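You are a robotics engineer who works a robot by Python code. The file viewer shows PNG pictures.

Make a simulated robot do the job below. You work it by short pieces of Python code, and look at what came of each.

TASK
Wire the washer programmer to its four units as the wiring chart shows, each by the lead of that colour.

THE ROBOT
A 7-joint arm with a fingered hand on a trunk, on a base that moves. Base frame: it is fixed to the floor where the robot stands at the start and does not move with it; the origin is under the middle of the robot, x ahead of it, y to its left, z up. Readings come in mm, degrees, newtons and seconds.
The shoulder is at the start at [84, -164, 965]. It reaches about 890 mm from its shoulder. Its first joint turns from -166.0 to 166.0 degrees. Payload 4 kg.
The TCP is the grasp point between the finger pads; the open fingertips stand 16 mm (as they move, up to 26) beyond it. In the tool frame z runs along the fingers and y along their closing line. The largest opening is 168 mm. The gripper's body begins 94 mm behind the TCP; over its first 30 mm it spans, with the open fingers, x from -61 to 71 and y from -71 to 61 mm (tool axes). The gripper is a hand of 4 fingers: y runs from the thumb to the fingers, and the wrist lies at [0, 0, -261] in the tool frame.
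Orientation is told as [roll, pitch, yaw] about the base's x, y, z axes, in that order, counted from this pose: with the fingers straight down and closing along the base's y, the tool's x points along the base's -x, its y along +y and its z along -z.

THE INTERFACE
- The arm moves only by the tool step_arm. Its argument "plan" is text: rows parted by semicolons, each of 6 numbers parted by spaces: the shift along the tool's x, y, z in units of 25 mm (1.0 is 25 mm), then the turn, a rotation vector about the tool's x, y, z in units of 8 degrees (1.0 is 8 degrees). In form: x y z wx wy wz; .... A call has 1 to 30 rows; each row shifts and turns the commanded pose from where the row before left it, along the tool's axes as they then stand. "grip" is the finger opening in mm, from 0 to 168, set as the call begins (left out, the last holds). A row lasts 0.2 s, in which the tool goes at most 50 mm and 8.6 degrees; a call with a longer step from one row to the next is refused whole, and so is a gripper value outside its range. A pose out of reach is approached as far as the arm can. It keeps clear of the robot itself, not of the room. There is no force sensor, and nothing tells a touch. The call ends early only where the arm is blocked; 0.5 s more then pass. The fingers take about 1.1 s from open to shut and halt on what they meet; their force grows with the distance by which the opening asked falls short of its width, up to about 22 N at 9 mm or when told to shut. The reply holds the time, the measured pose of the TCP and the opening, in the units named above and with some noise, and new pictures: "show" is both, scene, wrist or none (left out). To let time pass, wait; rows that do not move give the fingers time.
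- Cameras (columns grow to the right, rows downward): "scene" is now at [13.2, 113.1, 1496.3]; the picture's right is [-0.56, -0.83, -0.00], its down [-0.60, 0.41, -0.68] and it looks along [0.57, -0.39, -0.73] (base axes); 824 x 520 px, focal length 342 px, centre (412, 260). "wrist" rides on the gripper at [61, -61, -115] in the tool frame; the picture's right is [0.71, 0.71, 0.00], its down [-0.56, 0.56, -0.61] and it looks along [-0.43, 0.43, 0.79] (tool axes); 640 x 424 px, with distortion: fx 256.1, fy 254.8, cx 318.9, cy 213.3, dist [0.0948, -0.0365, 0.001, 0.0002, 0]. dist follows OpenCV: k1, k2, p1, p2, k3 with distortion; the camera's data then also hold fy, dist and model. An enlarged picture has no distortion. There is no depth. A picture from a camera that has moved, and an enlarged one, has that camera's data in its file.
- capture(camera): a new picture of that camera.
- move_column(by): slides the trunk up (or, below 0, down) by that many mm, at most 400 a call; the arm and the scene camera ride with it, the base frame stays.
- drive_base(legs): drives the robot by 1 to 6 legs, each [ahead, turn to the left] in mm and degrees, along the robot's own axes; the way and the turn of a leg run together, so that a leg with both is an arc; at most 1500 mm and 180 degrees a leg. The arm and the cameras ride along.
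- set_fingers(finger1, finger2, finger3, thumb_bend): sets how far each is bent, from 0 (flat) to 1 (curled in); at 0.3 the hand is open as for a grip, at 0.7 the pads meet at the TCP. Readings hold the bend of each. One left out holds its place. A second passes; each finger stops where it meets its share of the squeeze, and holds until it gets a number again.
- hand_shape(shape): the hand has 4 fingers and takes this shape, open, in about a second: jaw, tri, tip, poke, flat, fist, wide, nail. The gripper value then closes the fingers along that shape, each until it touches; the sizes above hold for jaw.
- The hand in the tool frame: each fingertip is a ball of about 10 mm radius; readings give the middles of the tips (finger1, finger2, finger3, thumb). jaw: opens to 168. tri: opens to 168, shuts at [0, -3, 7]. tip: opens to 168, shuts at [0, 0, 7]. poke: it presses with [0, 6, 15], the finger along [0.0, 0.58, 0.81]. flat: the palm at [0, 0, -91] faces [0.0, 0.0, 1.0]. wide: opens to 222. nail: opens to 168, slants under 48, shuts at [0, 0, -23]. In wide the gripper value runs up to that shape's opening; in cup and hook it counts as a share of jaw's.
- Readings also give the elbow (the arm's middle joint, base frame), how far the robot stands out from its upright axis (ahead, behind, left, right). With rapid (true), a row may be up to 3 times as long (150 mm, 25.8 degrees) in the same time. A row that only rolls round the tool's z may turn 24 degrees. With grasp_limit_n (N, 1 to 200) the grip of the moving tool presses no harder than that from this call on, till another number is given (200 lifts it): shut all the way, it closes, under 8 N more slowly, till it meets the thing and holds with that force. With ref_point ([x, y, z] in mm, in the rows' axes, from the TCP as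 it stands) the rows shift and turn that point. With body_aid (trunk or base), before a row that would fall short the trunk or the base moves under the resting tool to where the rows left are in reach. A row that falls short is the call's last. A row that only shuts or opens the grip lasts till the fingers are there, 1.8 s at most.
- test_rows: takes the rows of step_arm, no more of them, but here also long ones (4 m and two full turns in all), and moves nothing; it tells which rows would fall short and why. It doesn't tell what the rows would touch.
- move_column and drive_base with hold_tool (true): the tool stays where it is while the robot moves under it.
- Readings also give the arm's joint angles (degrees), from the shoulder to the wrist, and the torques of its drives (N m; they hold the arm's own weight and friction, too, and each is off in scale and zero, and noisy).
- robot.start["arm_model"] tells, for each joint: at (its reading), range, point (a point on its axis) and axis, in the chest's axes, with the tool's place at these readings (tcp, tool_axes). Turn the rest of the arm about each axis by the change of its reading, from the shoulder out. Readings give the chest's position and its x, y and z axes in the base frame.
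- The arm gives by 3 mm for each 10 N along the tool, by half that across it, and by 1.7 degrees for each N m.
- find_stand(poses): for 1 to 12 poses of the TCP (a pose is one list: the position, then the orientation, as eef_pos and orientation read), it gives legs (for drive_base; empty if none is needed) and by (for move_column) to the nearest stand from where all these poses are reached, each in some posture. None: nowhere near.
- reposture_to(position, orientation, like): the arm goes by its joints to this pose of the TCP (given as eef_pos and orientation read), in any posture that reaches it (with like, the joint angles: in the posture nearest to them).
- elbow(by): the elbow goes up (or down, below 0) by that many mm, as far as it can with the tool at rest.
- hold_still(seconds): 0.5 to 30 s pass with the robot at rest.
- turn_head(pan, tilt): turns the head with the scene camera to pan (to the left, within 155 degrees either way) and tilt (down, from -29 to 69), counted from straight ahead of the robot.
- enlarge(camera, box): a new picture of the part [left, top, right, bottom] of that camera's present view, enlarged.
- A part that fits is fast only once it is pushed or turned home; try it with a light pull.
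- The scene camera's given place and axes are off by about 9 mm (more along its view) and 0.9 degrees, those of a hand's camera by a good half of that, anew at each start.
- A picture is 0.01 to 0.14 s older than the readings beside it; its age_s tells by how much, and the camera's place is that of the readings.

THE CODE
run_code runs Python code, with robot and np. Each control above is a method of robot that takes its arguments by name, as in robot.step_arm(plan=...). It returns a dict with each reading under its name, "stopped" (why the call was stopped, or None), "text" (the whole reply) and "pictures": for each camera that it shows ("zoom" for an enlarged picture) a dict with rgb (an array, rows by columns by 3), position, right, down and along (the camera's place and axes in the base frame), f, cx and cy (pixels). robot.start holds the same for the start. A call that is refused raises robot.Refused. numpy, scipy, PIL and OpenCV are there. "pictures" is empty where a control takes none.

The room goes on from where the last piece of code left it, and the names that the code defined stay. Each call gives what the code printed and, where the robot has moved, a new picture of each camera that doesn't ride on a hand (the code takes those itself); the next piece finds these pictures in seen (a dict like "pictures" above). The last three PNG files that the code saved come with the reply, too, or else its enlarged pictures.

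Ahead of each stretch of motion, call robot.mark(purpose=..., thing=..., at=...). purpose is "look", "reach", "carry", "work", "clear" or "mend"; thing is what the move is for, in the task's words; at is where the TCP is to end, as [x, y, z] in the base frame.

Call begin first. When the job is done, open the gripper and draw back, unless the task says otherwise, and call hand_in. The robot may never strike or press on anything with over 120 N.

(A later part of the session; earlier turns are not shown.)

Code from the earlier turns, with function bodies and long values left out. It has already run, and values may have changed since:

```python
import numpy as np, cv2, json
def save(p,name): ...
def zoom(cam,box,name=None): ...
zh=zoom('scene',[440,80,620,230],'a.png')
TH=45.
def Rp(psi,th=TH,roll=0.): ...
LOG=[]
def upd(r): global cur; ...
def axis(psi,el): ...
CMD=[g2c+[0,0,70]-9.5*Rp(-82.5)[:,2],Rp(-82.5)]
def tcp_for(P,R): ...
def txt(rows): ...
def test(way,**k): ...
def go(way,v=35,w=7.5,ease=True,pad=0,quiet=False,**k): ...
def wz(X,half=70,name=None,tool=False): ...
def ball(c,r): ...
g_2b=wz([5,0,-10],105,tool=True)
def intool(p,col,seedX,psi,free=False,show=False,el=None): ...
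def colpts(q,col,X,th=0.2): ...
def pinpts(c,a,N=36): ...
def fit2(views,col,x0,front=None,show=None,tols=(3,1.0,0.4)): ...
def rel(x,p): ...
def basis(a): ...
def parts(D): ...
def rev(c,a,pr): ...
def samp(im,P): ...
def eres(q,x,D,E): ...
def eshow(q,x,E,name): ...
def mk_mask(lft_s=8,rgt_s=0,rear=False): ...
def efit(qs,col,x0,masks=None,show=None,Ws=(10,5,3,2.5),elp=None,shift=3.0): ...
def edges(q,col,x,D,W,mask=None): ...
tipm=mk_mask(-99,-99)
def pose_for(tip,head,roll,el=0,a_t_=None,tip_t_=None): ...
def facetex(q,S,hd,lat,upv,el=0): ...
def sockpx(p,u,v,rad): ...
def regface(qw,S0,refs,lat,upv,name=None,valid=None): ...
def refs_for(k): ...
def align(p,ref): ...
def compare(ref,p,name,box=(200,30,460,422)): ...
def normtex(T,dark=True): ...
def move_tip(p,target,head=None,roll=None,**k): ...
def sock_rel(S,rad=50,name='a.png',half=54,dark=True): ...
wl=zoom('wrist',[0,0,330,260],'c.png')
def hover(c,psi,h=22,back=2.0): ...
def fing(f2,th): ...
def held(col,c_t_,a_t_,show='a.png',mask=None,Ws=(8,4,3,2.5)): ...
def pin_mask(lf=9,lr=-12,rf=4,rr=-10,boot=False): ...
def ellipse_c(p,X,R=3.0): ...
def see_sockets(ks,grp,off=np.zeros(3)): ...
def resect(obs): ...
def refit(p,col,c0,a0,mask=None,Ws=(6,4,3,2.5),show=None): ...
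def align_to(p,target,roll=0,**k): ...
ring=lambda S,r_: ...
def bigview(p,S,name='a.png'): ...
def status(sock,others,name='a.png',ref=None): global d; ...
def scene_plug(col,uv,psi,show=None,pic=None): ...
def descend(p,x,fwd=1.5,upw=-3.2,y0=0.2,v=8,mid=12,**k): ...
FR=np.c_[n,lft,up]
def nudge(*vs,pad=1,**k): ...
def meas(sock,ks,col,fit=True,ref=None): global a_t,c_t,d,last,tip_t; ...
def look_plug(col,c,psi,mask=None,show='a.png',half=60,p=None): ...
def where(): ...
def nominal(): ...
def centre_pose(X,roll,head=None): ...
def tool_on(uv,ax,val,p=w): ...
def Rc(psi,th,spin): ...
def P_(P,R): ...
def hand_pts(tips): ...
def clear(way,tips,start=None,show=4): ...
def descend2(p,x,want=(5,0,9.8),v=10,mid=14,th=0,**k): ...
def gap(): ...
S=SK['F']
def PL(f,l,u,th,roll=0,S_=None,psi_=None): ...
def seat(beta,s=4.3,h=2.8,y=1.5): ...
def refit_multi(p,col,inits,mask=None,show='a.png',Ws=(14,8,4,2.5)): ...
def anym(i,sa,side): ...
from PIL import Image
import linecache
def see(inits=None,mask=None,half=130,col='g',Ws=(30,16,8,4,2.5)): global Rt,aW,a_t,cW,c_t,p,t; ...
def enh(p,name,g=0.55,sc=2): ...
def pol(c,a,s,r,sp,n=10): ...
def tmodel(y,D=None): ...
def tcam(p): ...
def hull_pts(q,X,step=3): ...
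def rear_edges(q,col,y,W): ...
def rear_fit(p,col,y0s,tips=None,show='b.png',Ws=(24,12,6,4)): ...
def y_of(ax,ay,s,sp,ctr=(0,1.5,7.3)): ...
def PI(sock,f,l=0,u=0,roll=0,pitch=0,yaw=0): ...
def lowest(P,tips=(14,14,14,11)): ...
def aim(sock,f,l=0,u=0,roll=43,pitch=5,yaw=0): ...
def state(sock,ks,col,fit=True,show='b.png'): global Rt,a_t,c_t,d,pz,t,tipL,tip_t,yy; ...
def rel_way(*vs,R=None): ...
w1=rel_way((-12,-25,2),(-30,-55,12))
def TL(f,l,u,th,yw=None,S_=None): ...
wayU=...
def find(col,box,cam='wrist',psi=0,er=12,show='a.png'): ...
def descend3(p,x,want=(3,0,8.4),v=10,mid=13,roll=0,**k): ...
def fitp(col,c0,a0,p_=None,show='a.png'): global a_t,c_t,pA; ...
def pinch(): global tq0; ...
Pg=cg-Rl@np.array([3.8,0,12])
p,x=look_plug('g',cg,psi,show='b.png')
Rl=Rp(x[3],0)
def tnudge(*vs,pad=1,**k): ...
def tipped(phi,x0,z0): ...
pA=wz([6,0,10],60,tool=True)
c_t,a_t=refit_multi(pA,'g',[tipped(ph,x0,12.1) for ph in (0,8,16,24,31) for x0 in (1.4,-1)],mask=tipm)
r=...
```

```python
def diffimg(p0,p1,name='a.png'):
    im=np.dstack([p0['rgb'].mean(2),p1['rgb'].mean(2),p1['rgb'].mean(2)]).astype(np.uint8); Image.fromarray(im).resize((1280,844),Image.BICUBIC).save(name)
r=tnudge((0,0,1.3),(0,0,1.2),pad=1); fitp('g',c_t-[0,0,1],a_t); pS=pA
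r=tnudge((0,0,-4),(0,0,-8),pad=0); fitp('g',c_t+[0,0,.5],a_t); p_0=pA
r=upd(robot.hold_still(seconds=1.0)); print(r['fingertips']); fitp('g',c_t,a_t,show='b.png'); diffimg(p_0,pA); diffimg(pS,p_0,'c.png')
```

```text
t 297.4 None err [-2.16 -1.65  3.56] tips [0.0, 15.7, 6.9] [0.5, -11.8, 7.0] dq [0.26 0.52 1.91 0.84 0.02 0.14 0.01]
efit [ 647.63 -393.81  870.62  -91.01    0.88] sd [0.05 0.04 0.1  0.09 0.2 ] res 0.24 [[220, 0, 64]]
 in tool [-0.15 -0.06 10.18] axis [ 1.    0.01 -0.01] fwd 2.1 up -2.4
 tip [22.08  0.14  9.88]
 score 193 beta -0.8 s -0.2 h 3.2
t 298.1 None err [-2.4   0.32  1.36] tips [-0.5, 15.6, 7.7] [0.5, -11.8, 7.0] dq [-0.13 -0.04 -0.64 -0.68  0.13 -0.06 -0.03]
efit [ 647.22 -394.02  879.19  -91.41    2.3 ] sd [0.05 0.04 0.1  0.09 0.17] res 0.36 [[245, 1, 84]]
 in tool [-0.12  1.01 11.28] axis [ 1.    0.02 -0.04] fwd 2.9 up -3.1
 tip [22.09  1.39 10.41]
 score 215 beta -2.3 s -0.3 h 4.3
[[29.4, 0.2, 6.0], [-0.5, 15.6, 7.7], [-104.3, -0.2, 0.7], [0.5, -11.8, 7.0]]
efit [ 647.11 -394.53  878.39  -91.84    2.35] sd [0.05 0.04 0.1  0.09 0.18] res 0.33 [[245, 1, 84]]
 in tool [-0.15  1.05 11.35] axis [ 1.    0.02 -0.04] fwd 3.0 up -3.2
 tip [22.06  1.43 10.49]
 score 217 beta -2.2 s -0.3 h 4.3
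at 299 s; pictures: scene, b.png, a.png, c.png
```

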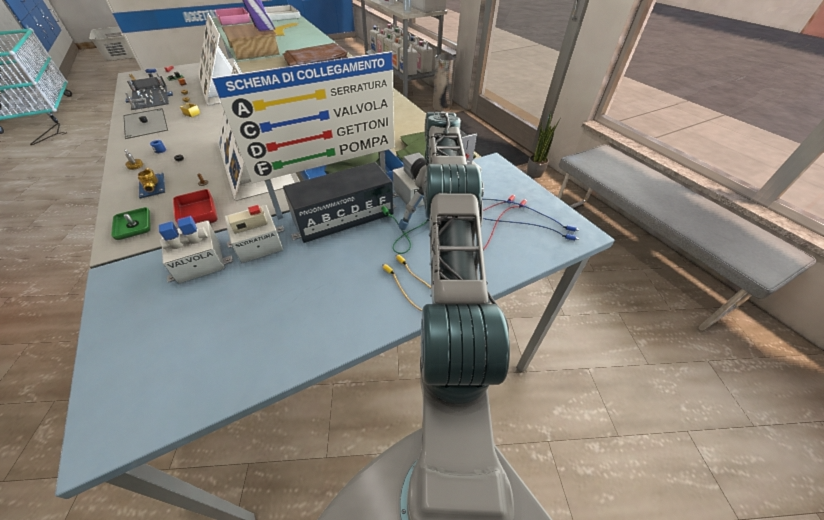

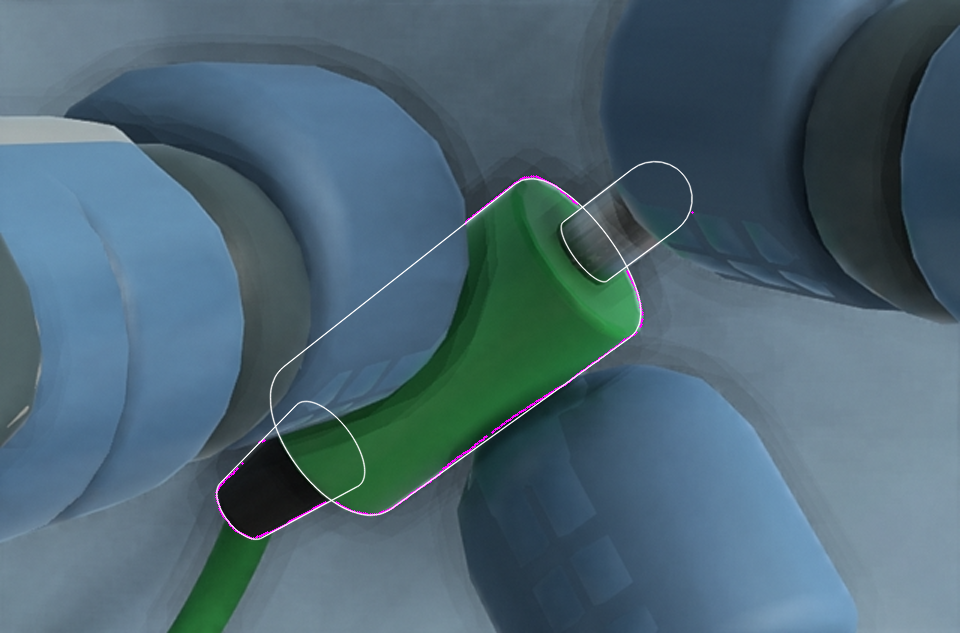

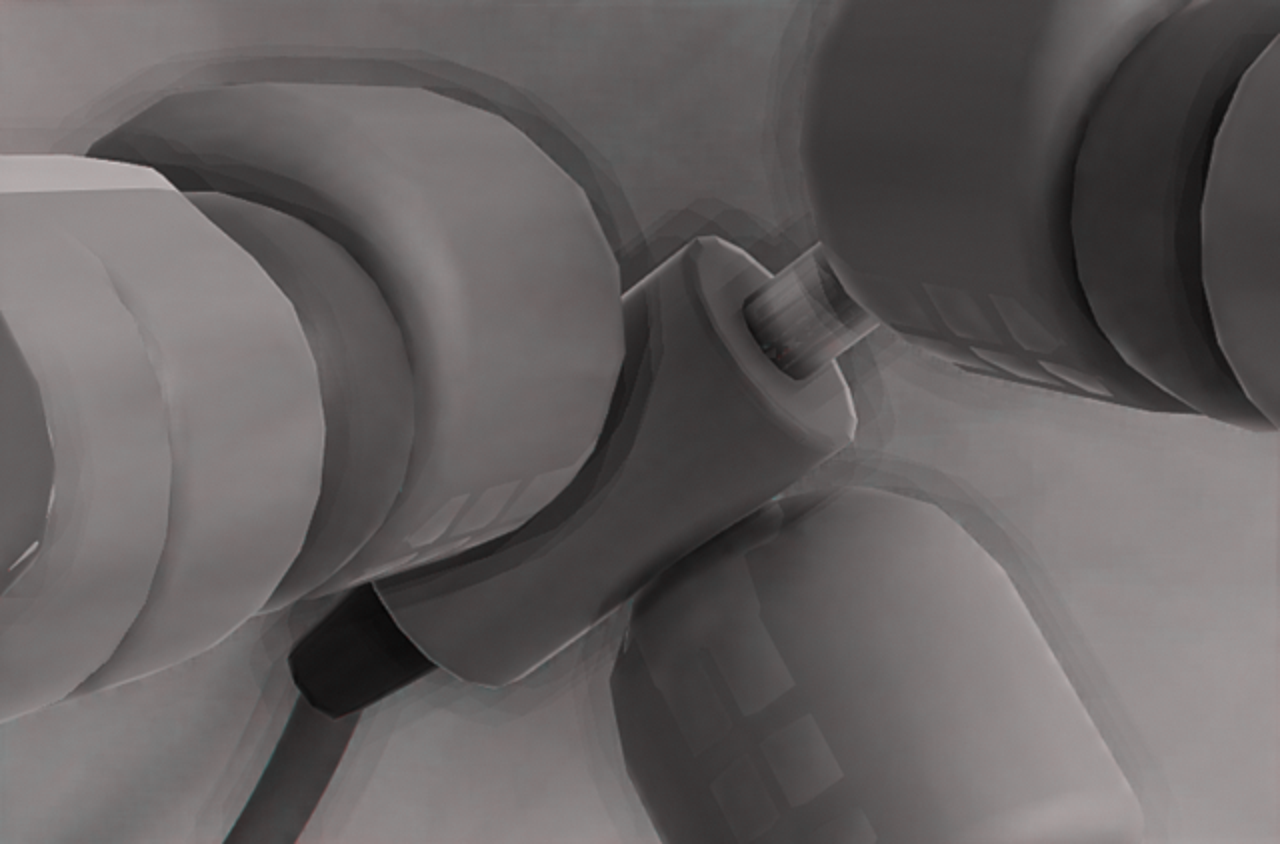

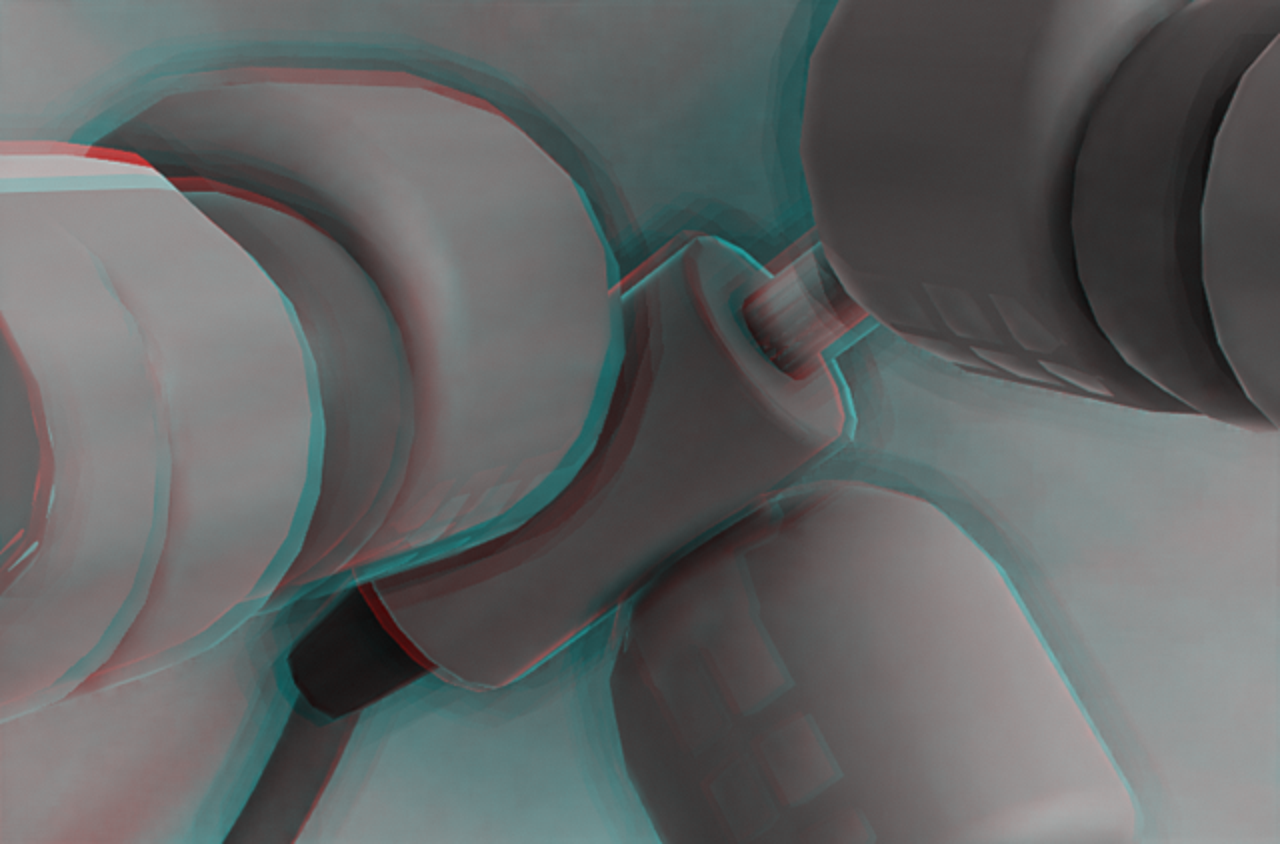

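```python
robot.mark(purpose='carry',thing='green lead, plug for POMPA',at=list(map(float,wayU[-1][0])))
print(FR.T@(CMD[0]+7*CMD[1][:,2]-S))
way=[TL(-100,-112,-20,0,-72),TL(-115,-95,-16,0,-45)]
clear(way,[29,15,105,12],show=4)
p_0=pA; r=go(way,v=12,w=6,pad=0); print(gap())
fitp('g',c_t,a_t,show='b.png'); diffimg(p_0,pA)
z=zoom('scene',[375,195,455,265],'c.png')
```

```text
[ -77.85 -123.45  -20.26]
clear: [(2.9, 'inlet', 'cam', 0.19), (7.7, 'pump', 'cam', 0.05), (9.8, 'table', 'f2tip', 0.05), (18.5, 'P', 'th', 0.05)]
t 301.1 err [-2.17  0.05  2.2 ] [ 0.22  0.05 -0.24] q [44.9, -14.8, 49.8, 63.5, -0.4, 66.9, 111.5] 
 bend [0.61, 0.66, 0.22, 0.7] tips [-0.5, 15.6, 7.7] [0.5, -11.8, 7.0] chest z 1093.2
27.427176303804952
efit [ 612.81 -363.96  882.96  -53.88    2.28] sd [0.07 0.02 0.11 0.1  0.2 ] res 0.39 [[247, 2, 86]]
 in tool [-0.19  1.1  11.57] axis [ 1.    0.05 -0.04] fwd 3.1 up -3.4
 tip [21.98  2.29 10.61]
 score 191 beta -2.5 s -0.4 h 4.6
at 301 s; pictures: scene, b.png, a.png, c.png
```

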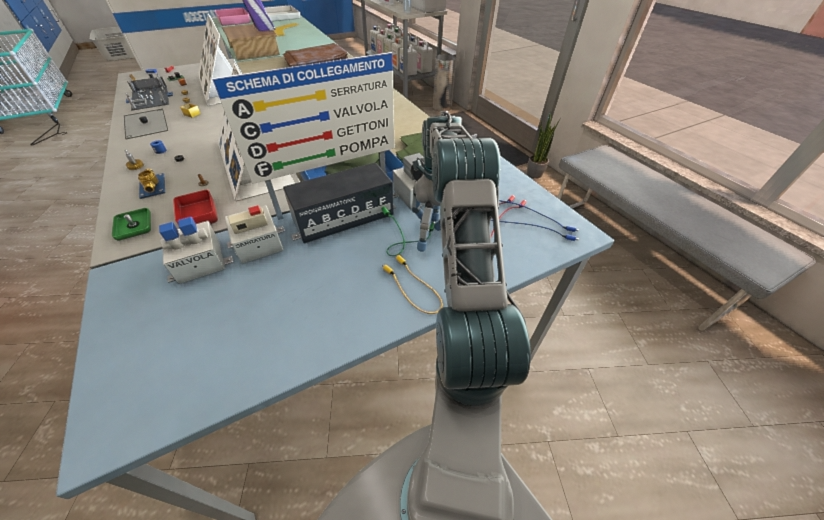

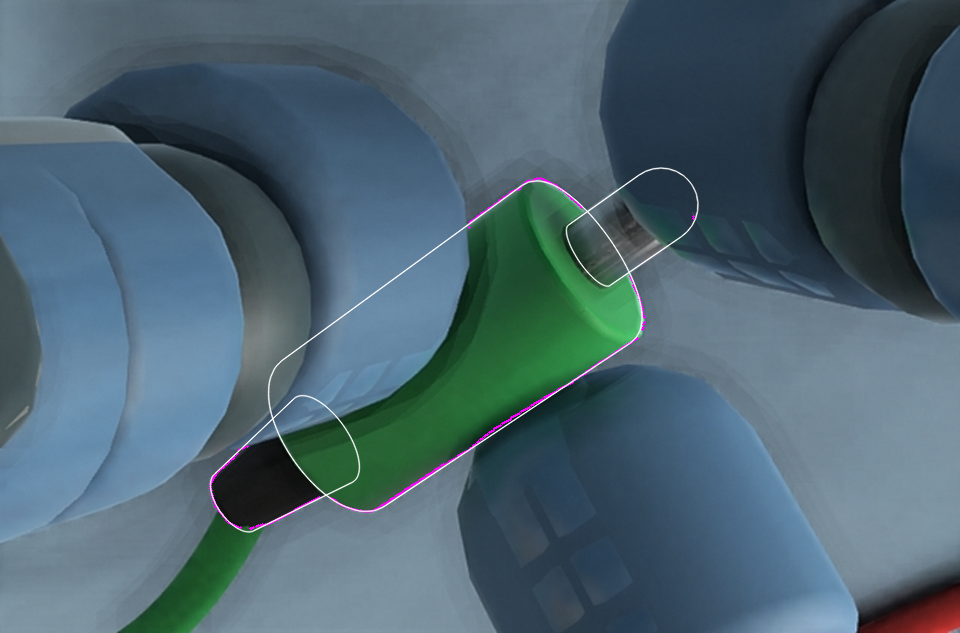

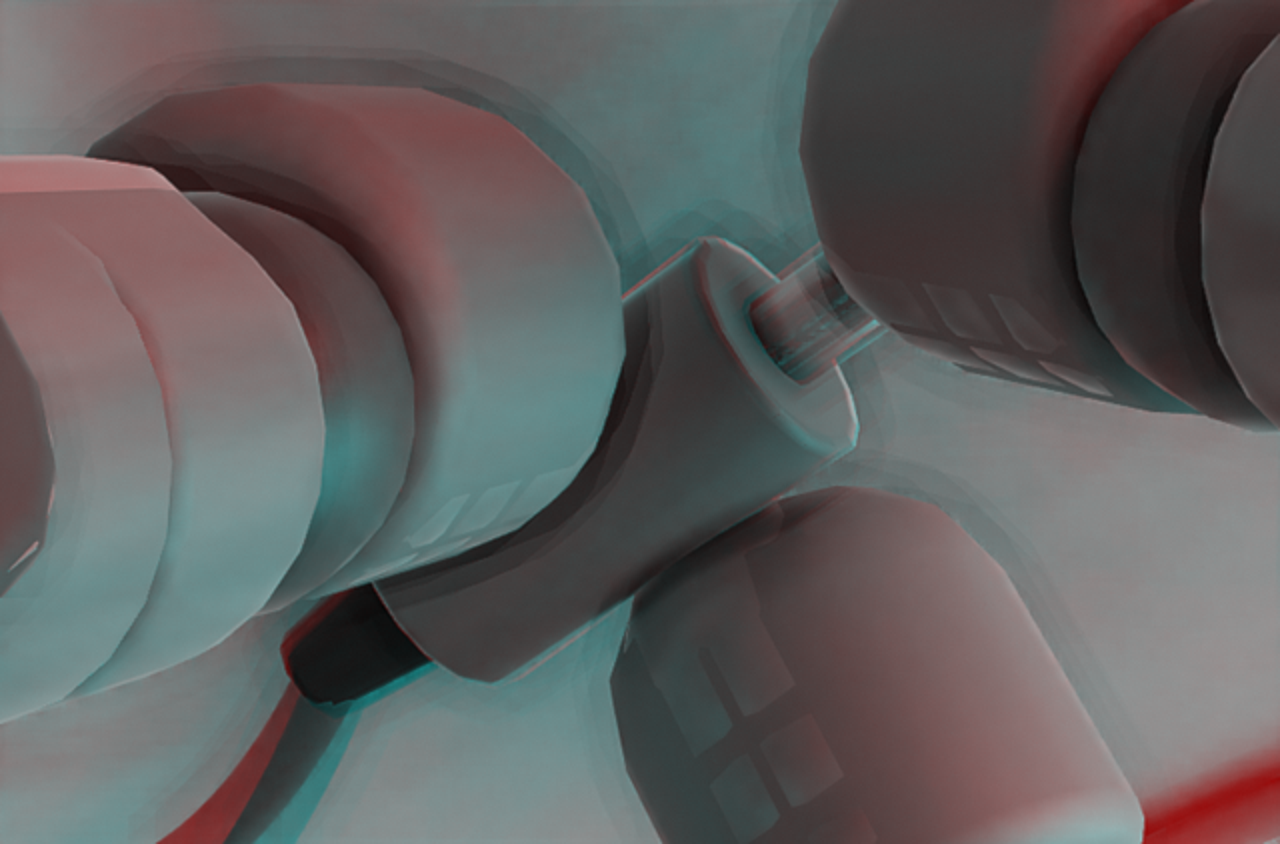

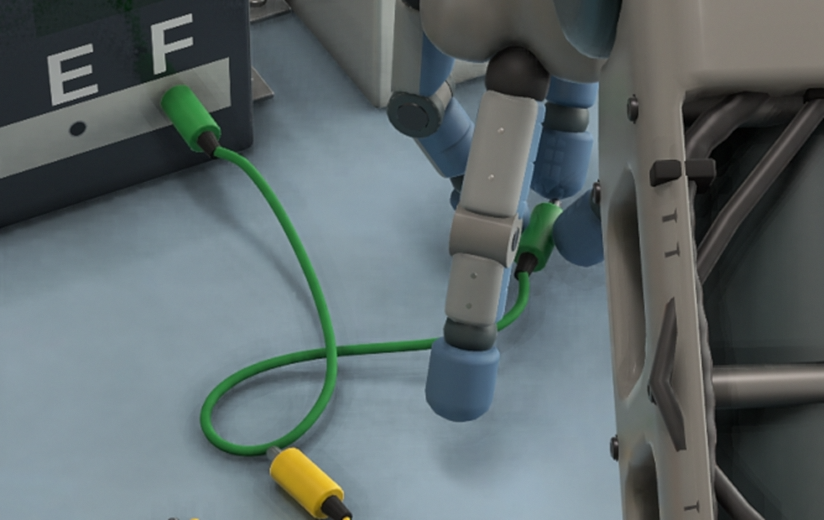

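```python
wayU=[TL(-108,-72,40,9,-28),TL(-62,-42,98,21,3),TL(-15,-20,105,24),TL(13,-10,101,24)]
clear(wayU,[29,15,105,12],show=4); test(wayU,v=16,w=6)
p_0=pA; r=go(wayU,v=16,w=6,pad=0); print(gap())
try: fitp('g',c_t,a_t,show='b.png')
except Exception as e: print('no fit')
diffimg(p_0,pA)
```

```text
clear: [(12.5, 'prog', 'f2tip', 1.0), (19.5, 'table', 'f2tip', 0.02), (26.1, 'prog', 'th', 1.0), (27.9, 'pump', 'cam', 0.02)]
16 rows: would fall short: row 16 (row 16: the arm can't take that pose from this posture; short by 9.0 mm and 0.0 degrees; no clear posture reaches the last pose from here; it does with the base 100.0 mm ahead and 0.0 to the left; it does with the tool turned by [4.0, -14.0, 0.0] degrees about the base axes; with body_aid the robot looks for a place from which the rows are in reach)
fingertips at the last pose, as now bent (base frame): [[775.0, -283.0, 1016.0], [754.0, -305.0, 1003.0], [656.0, -317.0, 967.0], [746.0, -278.0, 1004.0]]
t 306.2 err [-4.77  0.65  0.41] [ 0.03 -0.1  -0.34] q [32.5, 2.1, 53.9, 37.5, -47.8, 65.1, 87.3] 
 bend [0.61, 0.67, 0.22, 0.7] tips [-0.2, 15.6, 6.2] [-0.2, -9.2, 5.9] chest z 1092.2
24.80181444975347
efit [ 764.61 -304.27  951.72  -28.95   33.75] sd [0.62 1.26 2.89 1.53 4.84] res 0.23 [[0, 28, 3]]
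 in tool [-8.39 19.28 58.75] axis [ 0.76  0.59 -0.27] fwd 30.7 up -42.5
 tip [ 8.54 32.37 52.75]
 score 24 beta -19.5 s -25.2 h 46.0
at 306 s; pictures: scene, b.png, a.png
```

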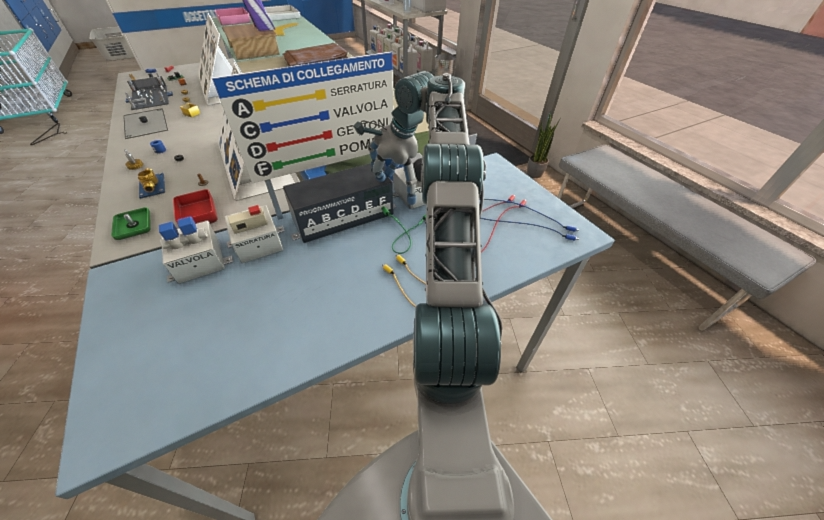

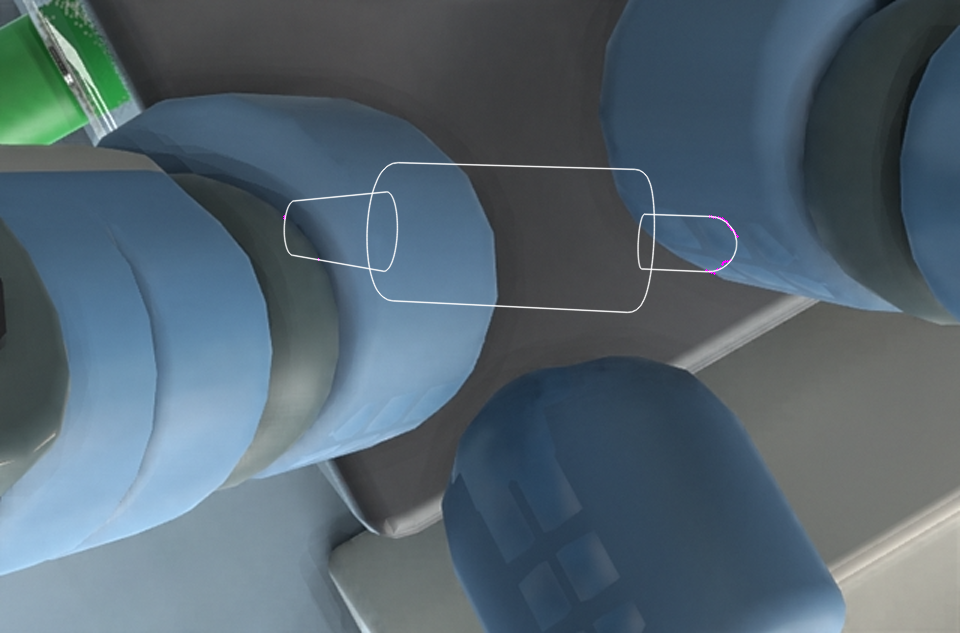

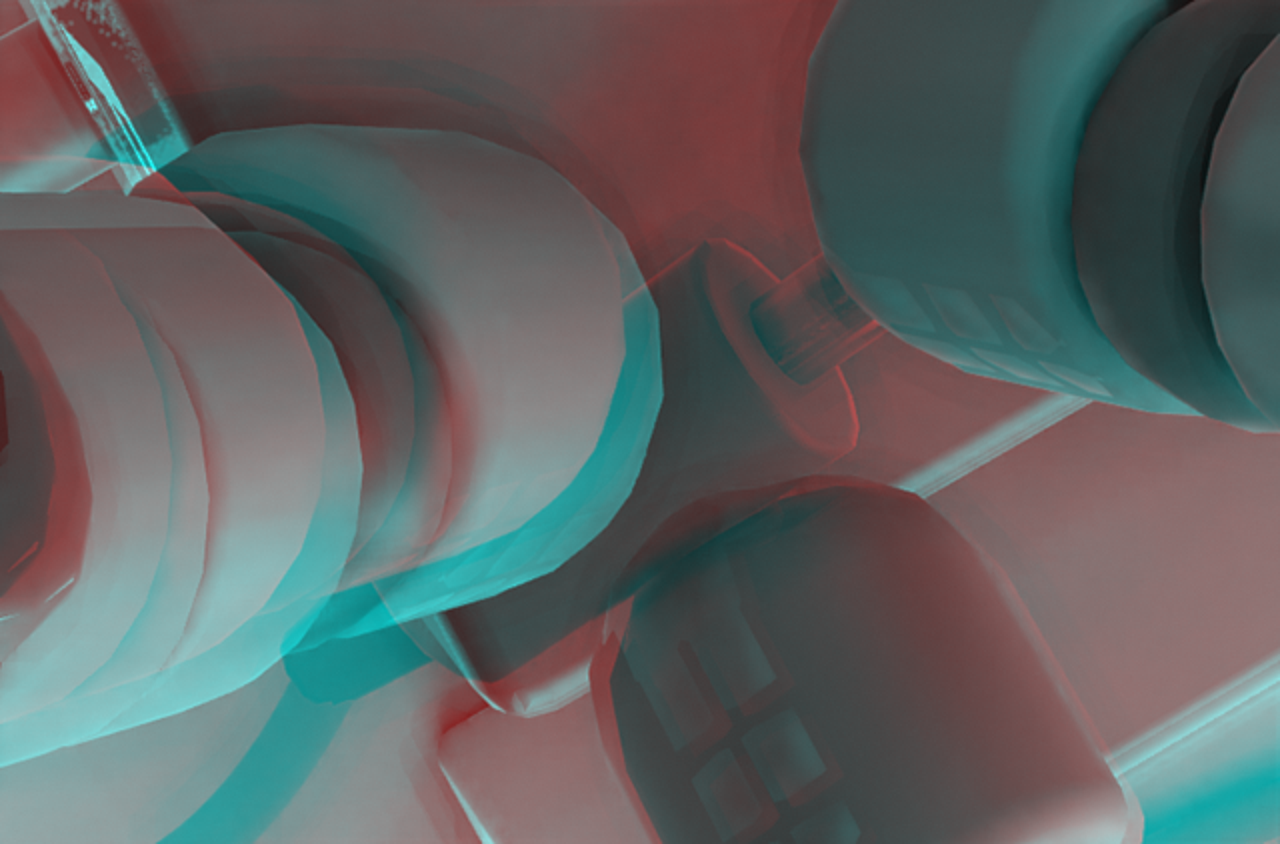

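```python
w=robot.capture(camera='wrist')['pictures']['wrist']; Image.fromarray(w['rgb']).resize((1280,848),Image.LANCZOS).save('c.png')
z=zoom('scene',[375,195,455,265],'b.png')
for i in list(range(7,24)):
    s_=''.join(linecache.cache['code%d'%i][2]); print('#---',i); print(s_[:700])
import glob,os
print(sorted(glob.glob('*.png'))[:40], os.getcwd())
```

```text
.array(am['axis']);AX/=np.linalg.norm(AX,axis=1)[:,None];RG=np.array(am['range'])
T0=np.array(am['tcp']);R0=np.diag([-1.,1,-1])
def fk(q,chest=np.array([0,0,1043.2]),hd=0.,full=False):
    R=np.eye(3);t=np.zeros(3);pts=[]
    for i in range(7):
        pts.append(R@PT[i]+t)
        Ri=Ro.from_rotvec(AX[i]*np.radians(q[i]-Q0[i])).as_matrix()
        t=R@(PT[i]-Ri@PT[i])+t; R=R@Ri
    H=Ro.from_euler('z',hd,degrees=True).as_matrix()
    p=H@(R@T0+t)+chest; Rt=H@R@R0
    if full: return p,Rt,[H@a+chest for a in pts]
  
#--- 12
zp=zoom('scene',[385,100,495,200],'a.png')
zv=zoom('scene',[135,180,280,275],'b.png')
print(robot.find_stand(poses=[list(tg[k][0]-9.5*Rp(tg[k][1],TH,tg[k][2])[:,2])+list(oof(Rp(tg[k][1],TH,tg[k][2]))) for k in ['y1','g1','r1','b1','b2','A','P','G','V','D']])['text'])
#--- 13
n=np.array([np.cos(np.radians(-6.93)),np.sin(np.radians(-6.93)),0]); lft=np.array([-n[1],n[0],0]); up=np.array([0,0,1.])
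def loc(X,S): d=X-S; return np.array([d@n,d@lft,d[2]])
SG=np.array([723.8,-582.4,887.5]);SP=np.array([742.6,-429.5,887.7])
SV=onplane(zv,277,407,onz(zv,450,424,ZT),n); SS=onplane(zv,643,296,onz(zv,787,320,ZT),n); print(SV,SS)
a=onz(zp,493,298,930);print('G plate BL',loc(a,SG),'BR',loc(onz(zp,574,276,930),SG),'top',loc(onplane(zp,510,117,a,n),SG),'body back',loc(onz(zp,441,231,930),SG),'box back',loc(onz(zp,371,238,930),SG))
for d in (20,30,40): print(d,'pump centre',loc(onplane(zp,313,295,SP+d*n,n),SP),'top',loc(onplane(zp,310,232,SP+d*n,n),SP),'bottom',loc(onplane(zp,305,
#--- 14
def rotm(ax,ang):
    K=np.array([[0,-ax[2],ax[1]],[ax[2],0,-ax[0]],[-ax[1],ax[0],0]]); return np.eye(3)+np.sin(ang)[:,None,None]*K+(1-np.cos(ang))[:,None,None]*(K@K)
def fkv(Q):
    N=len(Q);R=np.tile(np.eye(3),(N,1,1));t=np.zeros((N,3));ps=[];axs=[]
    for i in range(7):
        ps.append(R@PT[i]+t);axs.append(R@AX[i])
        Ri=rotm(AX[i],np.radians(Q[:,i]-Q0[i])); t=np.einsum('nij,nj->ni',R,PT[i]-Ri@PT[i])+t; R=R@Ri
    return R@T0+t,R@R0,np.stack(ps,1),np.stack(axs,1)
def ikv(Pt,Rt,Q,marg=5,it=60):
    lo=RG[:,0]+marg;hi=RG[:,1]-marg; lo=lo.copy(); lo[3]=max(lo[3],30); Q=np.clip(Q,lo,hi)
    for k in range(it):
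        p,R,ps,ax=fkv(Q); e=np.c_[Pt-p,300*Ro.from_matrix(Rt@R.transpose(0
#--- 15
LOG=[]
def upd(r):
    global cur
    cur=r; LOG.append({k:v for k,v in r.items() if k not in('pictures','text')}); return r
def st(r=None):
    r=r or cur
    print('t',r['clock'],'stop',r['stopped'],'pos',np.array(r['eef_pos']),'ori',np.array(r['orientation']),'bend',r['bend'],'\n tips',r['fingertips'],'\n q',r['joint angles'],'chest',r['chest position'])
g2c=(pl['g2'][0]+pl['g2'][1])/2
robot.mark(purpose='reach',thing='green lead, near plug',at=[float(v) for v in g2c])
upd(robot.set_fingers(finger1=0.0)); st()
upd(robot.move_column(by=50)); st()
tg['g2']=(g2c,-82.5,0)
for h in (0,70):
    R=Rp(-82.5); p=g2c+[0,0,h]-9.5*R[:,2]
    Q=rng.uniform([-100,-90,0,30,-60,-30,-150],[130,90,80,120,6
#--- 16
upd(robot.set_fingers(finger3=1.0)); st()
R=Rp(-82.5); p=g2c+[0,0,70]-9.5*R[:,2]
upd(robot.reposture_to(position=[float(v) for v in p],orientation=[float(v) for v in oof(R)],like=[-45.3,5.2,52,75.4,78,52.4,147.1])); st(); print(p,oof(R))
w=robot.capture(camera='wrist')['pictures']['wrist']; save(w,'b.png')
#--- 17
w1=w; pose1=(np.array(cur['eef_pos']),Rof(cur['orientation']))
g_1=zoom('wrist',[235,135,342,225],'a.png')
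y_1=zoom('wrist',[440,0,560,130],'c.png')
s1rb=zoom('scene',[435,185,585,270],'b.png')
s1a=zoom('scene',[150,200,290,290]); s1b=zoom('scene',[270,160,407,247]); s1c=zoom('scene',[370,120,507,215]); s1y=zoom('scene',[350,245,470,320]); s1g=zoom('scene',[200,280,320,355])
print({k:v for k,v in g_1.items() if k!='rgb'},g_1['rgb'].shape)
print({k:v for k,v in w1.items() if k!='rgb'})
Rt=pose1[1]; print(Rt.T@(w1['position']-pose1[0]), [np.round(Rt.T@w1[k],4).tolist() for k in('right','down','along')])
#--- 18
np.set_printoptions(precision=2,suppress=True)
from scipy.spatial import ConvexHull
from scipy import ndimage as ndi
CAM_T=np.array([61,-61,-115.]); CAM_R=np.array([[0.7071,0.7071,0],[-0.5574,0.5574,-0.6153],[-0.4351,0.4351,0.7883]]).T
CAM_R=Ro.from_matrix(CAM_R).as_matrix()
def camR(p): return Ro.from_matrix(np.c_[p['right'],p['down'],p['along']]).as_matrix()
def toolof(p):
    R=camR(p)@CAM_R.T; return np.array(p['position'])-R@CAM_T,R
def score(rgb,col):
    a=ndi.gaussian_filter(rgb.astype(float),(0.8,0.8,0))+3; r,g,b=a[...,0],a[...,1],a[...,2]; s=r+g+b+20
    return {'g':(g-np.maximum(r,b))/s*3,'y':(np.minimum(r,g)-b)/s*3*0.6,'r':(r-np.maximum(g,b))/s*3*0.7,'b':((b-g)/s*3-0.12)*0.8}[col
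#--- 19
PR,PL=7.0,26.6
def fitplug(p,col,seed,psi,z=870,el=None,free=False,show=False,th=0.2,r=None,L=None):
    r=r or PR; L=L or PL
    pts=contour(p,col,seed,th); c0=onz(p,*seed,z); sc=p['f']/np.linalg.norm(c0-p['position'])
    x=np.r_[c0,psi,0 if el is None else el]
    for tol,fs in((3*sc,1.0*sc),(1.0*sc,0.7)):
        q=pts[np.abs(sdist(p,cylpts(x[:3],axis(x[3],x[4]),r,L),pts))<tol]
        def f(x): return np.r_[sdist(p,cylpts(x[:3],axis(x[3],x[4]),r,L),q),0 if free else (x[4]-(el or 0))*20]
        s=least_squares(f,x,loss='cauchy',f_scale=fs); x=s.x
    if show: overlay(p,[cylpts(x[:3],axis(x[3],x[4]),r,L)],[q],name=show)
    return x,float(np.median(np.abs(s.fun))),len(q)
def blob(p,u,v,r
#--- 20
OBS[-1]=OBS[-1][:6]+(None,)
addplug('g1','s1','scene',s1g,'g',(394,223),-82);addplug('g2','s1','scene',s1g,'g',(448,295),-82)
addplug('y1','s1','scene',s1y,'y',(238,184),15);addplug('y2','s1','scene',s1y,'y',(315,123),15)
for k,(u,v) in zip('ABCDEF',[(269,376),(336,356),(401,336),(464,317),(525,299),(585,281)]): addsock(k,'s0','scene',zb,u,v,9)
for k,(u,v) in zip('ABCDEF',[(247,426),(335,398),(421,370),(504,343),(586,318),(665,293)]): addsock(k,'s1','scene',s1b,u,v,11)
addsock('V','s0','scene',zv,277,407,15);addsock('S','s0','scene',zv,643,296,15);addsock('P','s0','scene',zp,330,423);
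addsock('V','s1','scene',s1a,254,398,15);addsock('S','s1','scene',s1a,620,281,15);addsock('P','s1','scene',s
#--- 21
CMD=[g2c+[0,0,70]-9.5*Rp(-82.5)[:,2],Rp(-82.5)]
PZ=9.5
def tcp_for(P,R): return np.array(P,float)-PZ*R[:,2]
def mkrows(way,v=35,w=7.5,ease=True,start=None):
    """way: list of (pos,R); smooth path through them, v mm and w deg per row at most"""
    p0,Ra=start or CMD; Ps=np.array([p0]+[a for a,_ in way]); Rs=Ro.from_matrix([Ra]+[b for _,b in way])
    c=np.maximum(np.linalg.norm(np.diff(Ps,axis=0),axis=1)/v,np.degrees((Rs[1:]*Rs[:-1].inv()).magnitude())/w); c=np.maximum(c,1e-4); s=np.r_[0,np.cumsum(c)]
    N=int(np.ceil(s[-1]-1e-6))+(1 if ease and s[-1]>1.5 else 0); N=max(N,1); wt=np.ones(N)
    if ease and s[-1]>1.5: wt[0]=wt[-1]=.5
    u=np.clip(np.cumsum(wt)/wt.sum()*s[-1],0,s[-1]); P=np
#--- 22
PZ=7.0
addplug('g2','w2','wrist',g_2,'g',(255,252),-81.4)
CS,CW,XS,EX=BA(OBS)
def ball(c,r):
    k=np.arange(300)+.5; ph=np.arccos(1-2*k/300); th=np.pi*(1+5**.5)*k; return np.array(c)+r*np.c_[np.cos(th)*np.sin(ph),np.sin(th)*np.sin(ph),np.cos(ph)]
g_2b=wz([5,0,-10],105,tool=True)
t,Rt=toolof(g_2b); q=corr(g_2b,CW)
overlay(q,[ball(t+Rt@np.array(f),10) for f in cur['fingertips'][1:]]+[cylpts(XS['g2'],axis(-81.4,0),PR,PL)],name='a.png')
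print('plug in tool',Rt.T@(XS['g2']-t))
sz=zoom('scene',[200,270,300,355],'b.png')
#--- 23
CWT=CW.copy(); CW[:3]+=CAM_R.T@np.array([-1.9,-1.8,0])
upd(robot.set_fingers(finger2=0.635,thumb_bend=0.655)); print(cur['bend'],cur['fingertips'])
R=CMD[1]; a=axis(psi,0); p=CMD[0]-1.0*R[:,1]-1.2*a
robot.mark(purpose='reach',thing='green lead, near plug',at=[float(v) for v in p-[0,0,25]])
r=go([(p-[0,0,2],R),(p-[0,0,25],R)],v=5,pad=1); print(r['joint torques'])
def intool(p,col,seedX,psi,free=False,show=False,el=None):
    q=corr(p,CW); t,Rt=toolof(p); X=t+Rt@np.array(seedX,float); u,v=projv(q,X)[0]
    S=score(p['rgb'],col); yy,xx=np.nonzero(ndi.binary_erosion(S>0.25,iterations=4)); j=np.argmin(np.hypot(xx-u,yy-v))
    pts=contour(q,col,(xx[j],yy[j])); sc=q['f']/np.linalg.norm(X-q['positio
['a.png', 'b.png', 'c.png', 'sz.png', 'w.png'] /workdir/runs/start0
at 306 s; pictures: c.png, b.png
```

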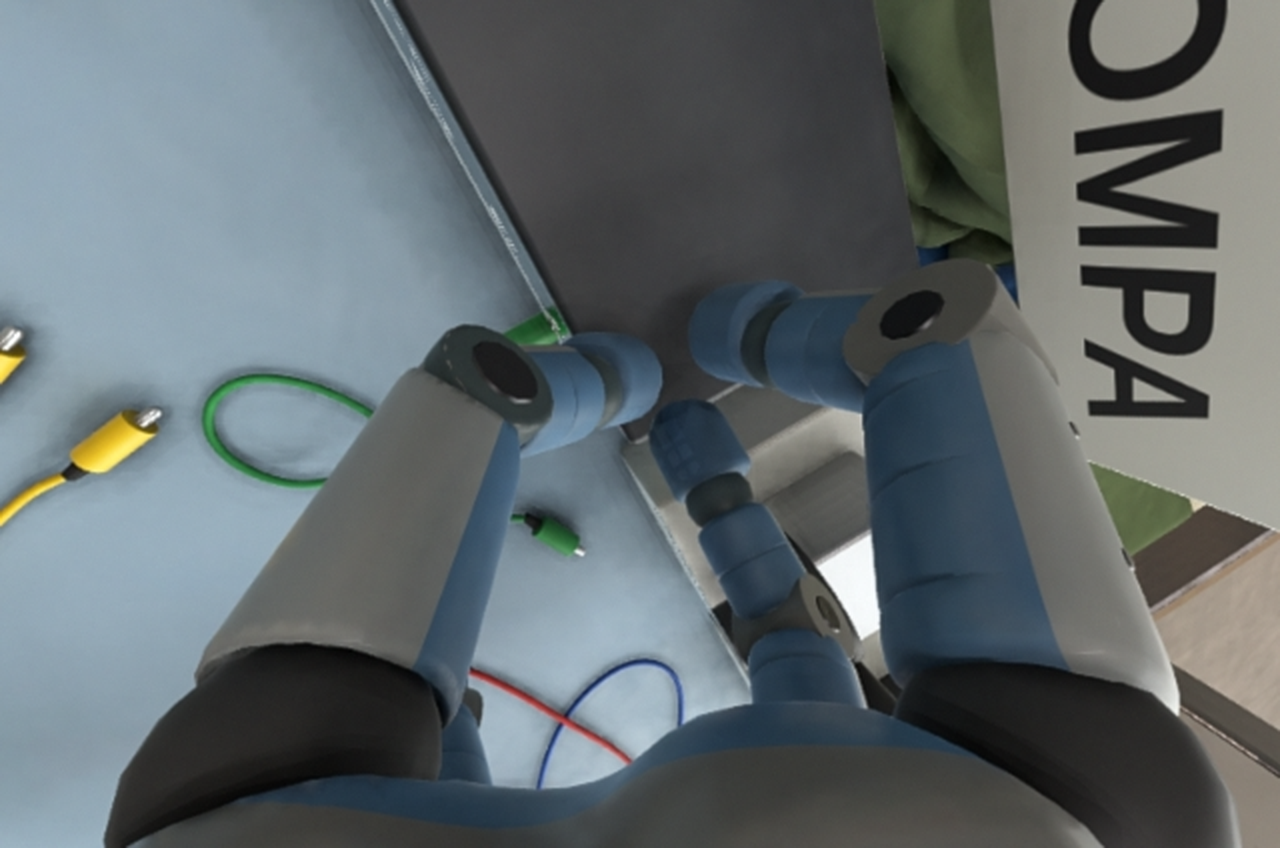

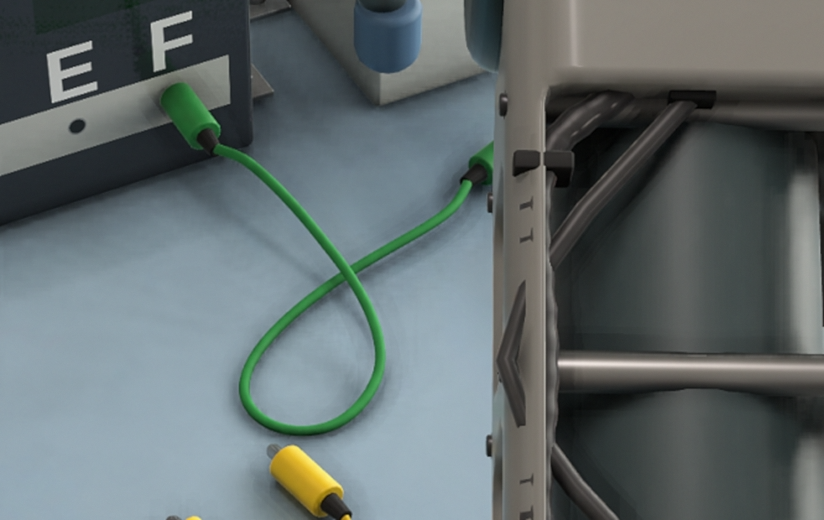

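```python
seen_=set()
for L in LOG:
    for i in (0,2):
        b=L['bend'][i]; tp=tuple(L['fingertips'][i])
        if (b>0.69 or b<0.2) and (i,b) not in seen_: seen_.add((i,b)); print(i,b,tp,L['clock'])
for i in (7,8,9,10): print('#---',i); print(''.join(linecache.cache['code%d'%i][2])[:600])
Image.fromarray(w1['rgb']).resize((1280,848),Image.LANCZOS).save('c.png') if isinstance(w1,dict) else print('w1 overwritten')
cg,psi=find('g',[240,240,320,293],psi=-70)
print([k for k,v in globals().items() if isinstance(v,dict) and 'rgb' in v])
```

```text
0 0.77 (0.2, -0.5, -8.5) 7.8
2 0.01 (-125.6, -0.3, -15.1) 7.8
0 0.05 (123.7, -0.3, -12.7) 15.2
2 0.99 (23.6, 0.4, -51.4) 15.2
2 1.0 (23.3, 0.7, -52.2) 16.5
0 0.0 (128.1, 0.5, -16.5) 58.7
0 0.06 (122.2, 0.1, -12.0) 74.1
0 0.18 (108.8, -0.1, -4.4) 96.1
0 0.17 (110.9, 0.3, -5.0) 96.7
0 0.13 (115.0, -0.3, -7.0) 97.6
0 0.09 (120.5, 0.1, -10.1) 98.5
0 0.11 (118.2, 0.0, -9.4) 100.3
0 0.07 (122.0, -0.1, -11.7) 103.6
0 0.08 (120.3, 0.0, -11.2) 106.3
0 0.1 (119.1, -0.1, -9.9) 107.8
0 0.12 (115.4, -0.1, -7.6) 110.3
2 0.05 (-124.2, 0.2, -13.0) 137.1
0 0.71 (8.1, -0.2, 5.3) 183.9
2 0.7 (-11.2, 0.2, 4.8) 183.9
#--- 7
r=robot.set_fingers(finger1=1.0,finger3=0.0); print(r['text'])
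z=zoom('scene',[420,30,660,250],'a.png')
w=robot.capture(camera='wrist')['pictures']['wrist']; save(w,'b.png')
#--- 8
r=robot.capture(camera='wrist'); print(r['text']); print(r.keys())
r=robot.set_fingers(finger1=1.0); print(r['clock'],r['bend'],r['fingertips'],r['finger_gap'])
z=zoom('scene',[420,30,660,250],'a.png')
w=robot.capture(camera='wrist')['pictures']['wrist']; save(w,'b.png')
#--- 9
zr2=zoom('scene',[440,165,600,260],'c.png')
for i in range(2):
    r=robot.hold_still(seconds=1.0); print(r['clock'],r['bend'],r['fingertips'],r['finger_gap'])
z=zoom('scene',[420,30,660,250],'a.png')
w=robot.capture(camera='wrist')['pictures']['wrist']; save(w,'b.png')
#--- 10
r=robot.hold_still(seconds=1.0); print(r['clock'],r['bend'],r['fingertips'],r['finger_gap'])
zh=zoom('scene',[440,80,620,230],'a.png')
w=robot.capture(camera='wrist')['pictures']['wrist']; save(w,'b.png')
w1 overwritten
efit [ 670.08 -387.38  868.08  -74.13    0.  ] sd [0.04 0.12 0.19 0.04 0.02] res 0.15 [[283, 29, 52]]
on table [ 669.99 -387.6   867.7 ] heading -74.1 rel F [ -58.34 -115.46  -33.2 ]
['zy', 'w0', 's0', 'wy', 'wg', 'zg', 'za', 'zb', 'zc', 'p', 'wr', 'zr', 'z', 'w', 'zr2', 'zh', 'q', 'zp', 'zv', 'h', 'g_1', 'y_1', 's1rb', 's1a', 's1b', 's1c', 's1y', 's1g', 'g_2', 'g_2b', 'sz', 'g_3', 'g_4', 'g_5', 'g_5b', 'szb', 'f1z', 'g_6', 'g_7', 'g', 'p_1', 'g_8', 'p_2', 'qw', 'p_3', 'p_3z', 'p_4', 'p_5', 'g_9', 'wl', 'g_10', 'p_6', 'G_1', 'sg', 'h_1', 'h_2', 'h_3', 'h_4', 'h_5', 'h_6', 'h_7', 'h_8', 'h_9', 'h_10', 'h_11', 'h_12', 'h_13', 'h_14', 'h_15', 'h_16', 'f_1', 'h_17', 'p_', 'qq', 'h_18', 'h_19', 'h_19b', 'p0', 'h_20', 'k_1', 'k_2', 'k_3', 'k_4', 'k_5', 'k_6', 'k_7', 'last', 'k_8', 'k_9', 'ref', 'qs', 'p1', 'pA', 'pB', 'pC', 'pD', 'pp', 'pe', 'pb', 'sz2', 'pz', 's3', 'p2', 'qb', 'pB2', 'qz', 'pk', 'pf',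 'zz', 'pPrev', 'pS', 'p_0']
at 306 s; pictures: a.png
```

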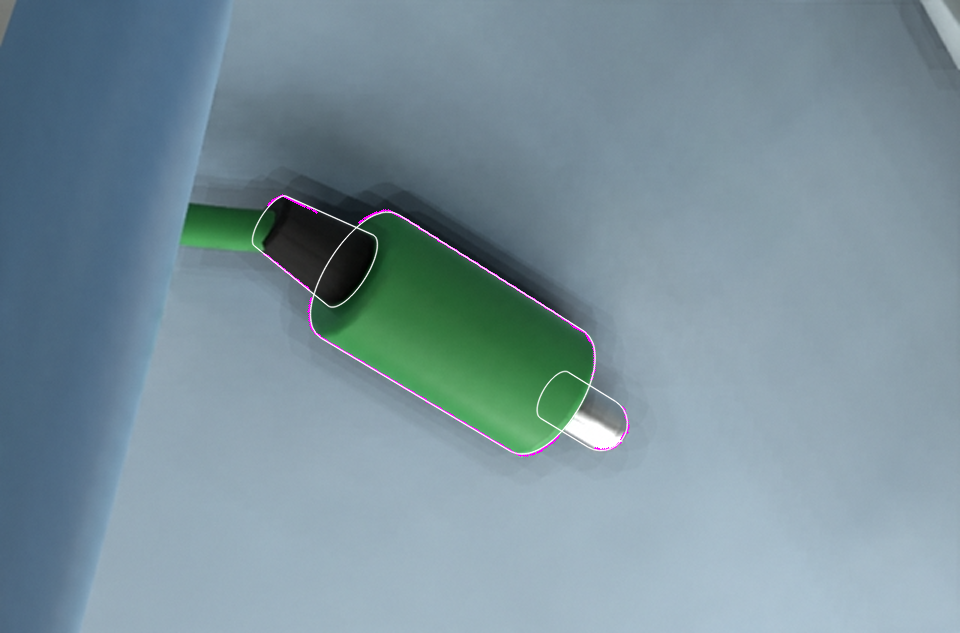

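```python
save(zh,'a.png'); save(g_2b,'b.png'); save(wl,'c.png')
```

```text
at 306 s; pictures: a.png, b.png, c.png
```

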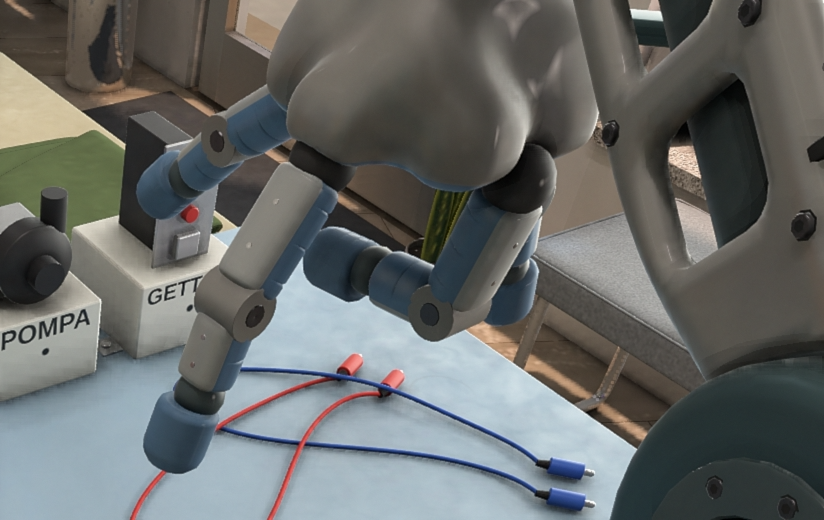

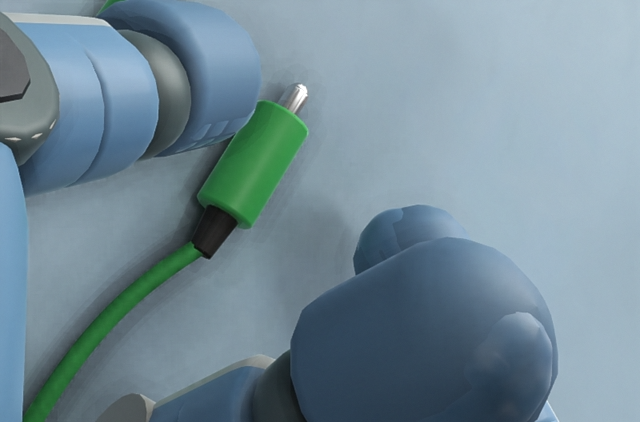

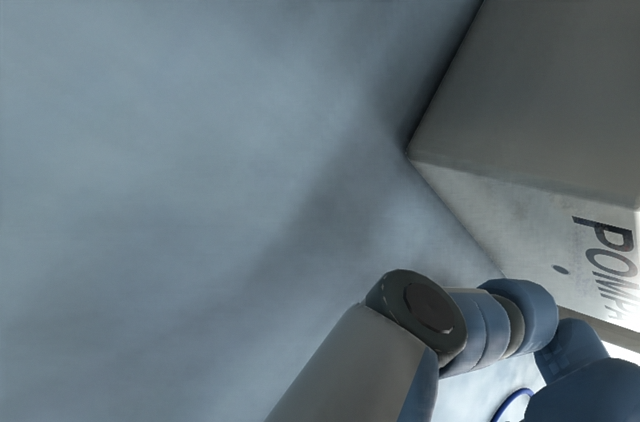

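```python
def hand_pts(tips):
    """spheres (tool frame) for the four fingers with the tips' radii given (below 0: curled), palm, wrist and camera"""
    P=[];Rr=[];N=[]
    for nm,u,r in zip(('f1','f2','f3','th'),([1,0],[0,1],[-1,0],[0,-1]),tips):
        rs=[9,17,42,94,126]; kx=np.interp(r,rs,[47,53,63,76,86]); kz=np.interp(r,rs,[-43,-43,-47,-55,-61]); tz=np.interp(r,[94,126],[7,-15])
        ch=[(40,-115,18),(42,-92,16),(kx,kz,14),(r+(kx-r)*.33,tz+(kz-tz)*.33,11),(r,tz,9.5)] if r>0 else [(40,-115,18),(42,-92,16),(30,-44,13),(-5,-49,11),(-23,-52,10)]
        for i in range(4):
            for s in np.linspace(0,1,5):
                x_,z_,r_=np.array(ch[i])*(1-s)+np.array(ch[i+1])*s; P.append([u[0]*x_,u[1]*x_,z_]); Rr.append(r_); N.append(nm+('tip' if i==3 else ''))
    for z_,r_ in [(-125,36),(-160,38),(-200,45),(-261,58)]: P.append([0,0,z_]); Rr.append(r_); N.append('wrist')
    P.append([63,-63,-120]); Rr.append(22); N.append('cam')
    return np.array(P,float),np.array(Rr),np.array(N)
def GP(c,psi,th,s=3.5,dz=2.8,roll=0):
    """hand pose with the pinch s behind the plug's middle and dz over its axis"""
    return P_(np.array(c)-s*axis(psi,0)+[0,0,dz],Rp(psi,th,roll))
for th in (50,55,58,62):
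    P=GP(cg,psi,th,dz=2.4); X,Rr,N=hand_pts([29,15,-1,15]); Z=(P[0]+X@P[1].T)[:,2]-Rr-861.0; print(th,{n_:round(float(Z[N==n_].min()),1) for n_ in('f2','f3','wrist')})
wayA=[TL(-25,-22,106,26),TL(-75,-60,85,32,-20),GP(cg,psi,35,dz=45),GP(cg,psi,35,dz=24)]
wayB=[GP(cg,psi,35),GP(cg,psi,57)]
clear(wayA+wayB,[29,22,-1,22],show=7); test(wayA+wayB,v=25,w=8.3)
print([ (L['clock'],L['orientation'],L['eef_pos']) for L in LOG[6:9]], TH)
```

```text
50 {'f2': 8.7, 'f3': 5.9, 'wrist': 57.9}
55 {'f2': 7.6, 'f3': 0.8, 'wrist': 48.8}
58 {'f2': 6.8, 'f3': -2.3, 'wrist': 43.0}
62 {'f2': 5.8, 'f3': -6.4, 'wrist': 35.1}
clear: [(-1.2, 'table', 'f3', 1.0), (-0.4, 'table', 'f2tip', 0.87), (7.7, 'prog', 'cam', 0.96), (13.2, 'prog', 'f2tip', 0.01), (14.4, 'P', 'th', 0.83), (21.6, 'P', 'thtip', 0.75), (26.5, 'pump', 'cam', 0.83)]
18 rows: every row is in reach
fingertips at the last pose, as now bent (base frame): [[671.0, -399.0, 897.0], [653.0, -389.0, 872.0], [650.0, -325.0, 788.0], [675.0, -381.0, 873.0]]
[(18.8, [0.1, 45.3, 98.5], [565.1, 139.0, 901.2]), (20.6, [0.1, 45.3, 98.5], [564.6, 141.5, 876.0]), (21.6, [0.2, 45.5, 98.6], [565.3, 141.3, 877.3])] 45.0
at 306 s; pictures: scene
```

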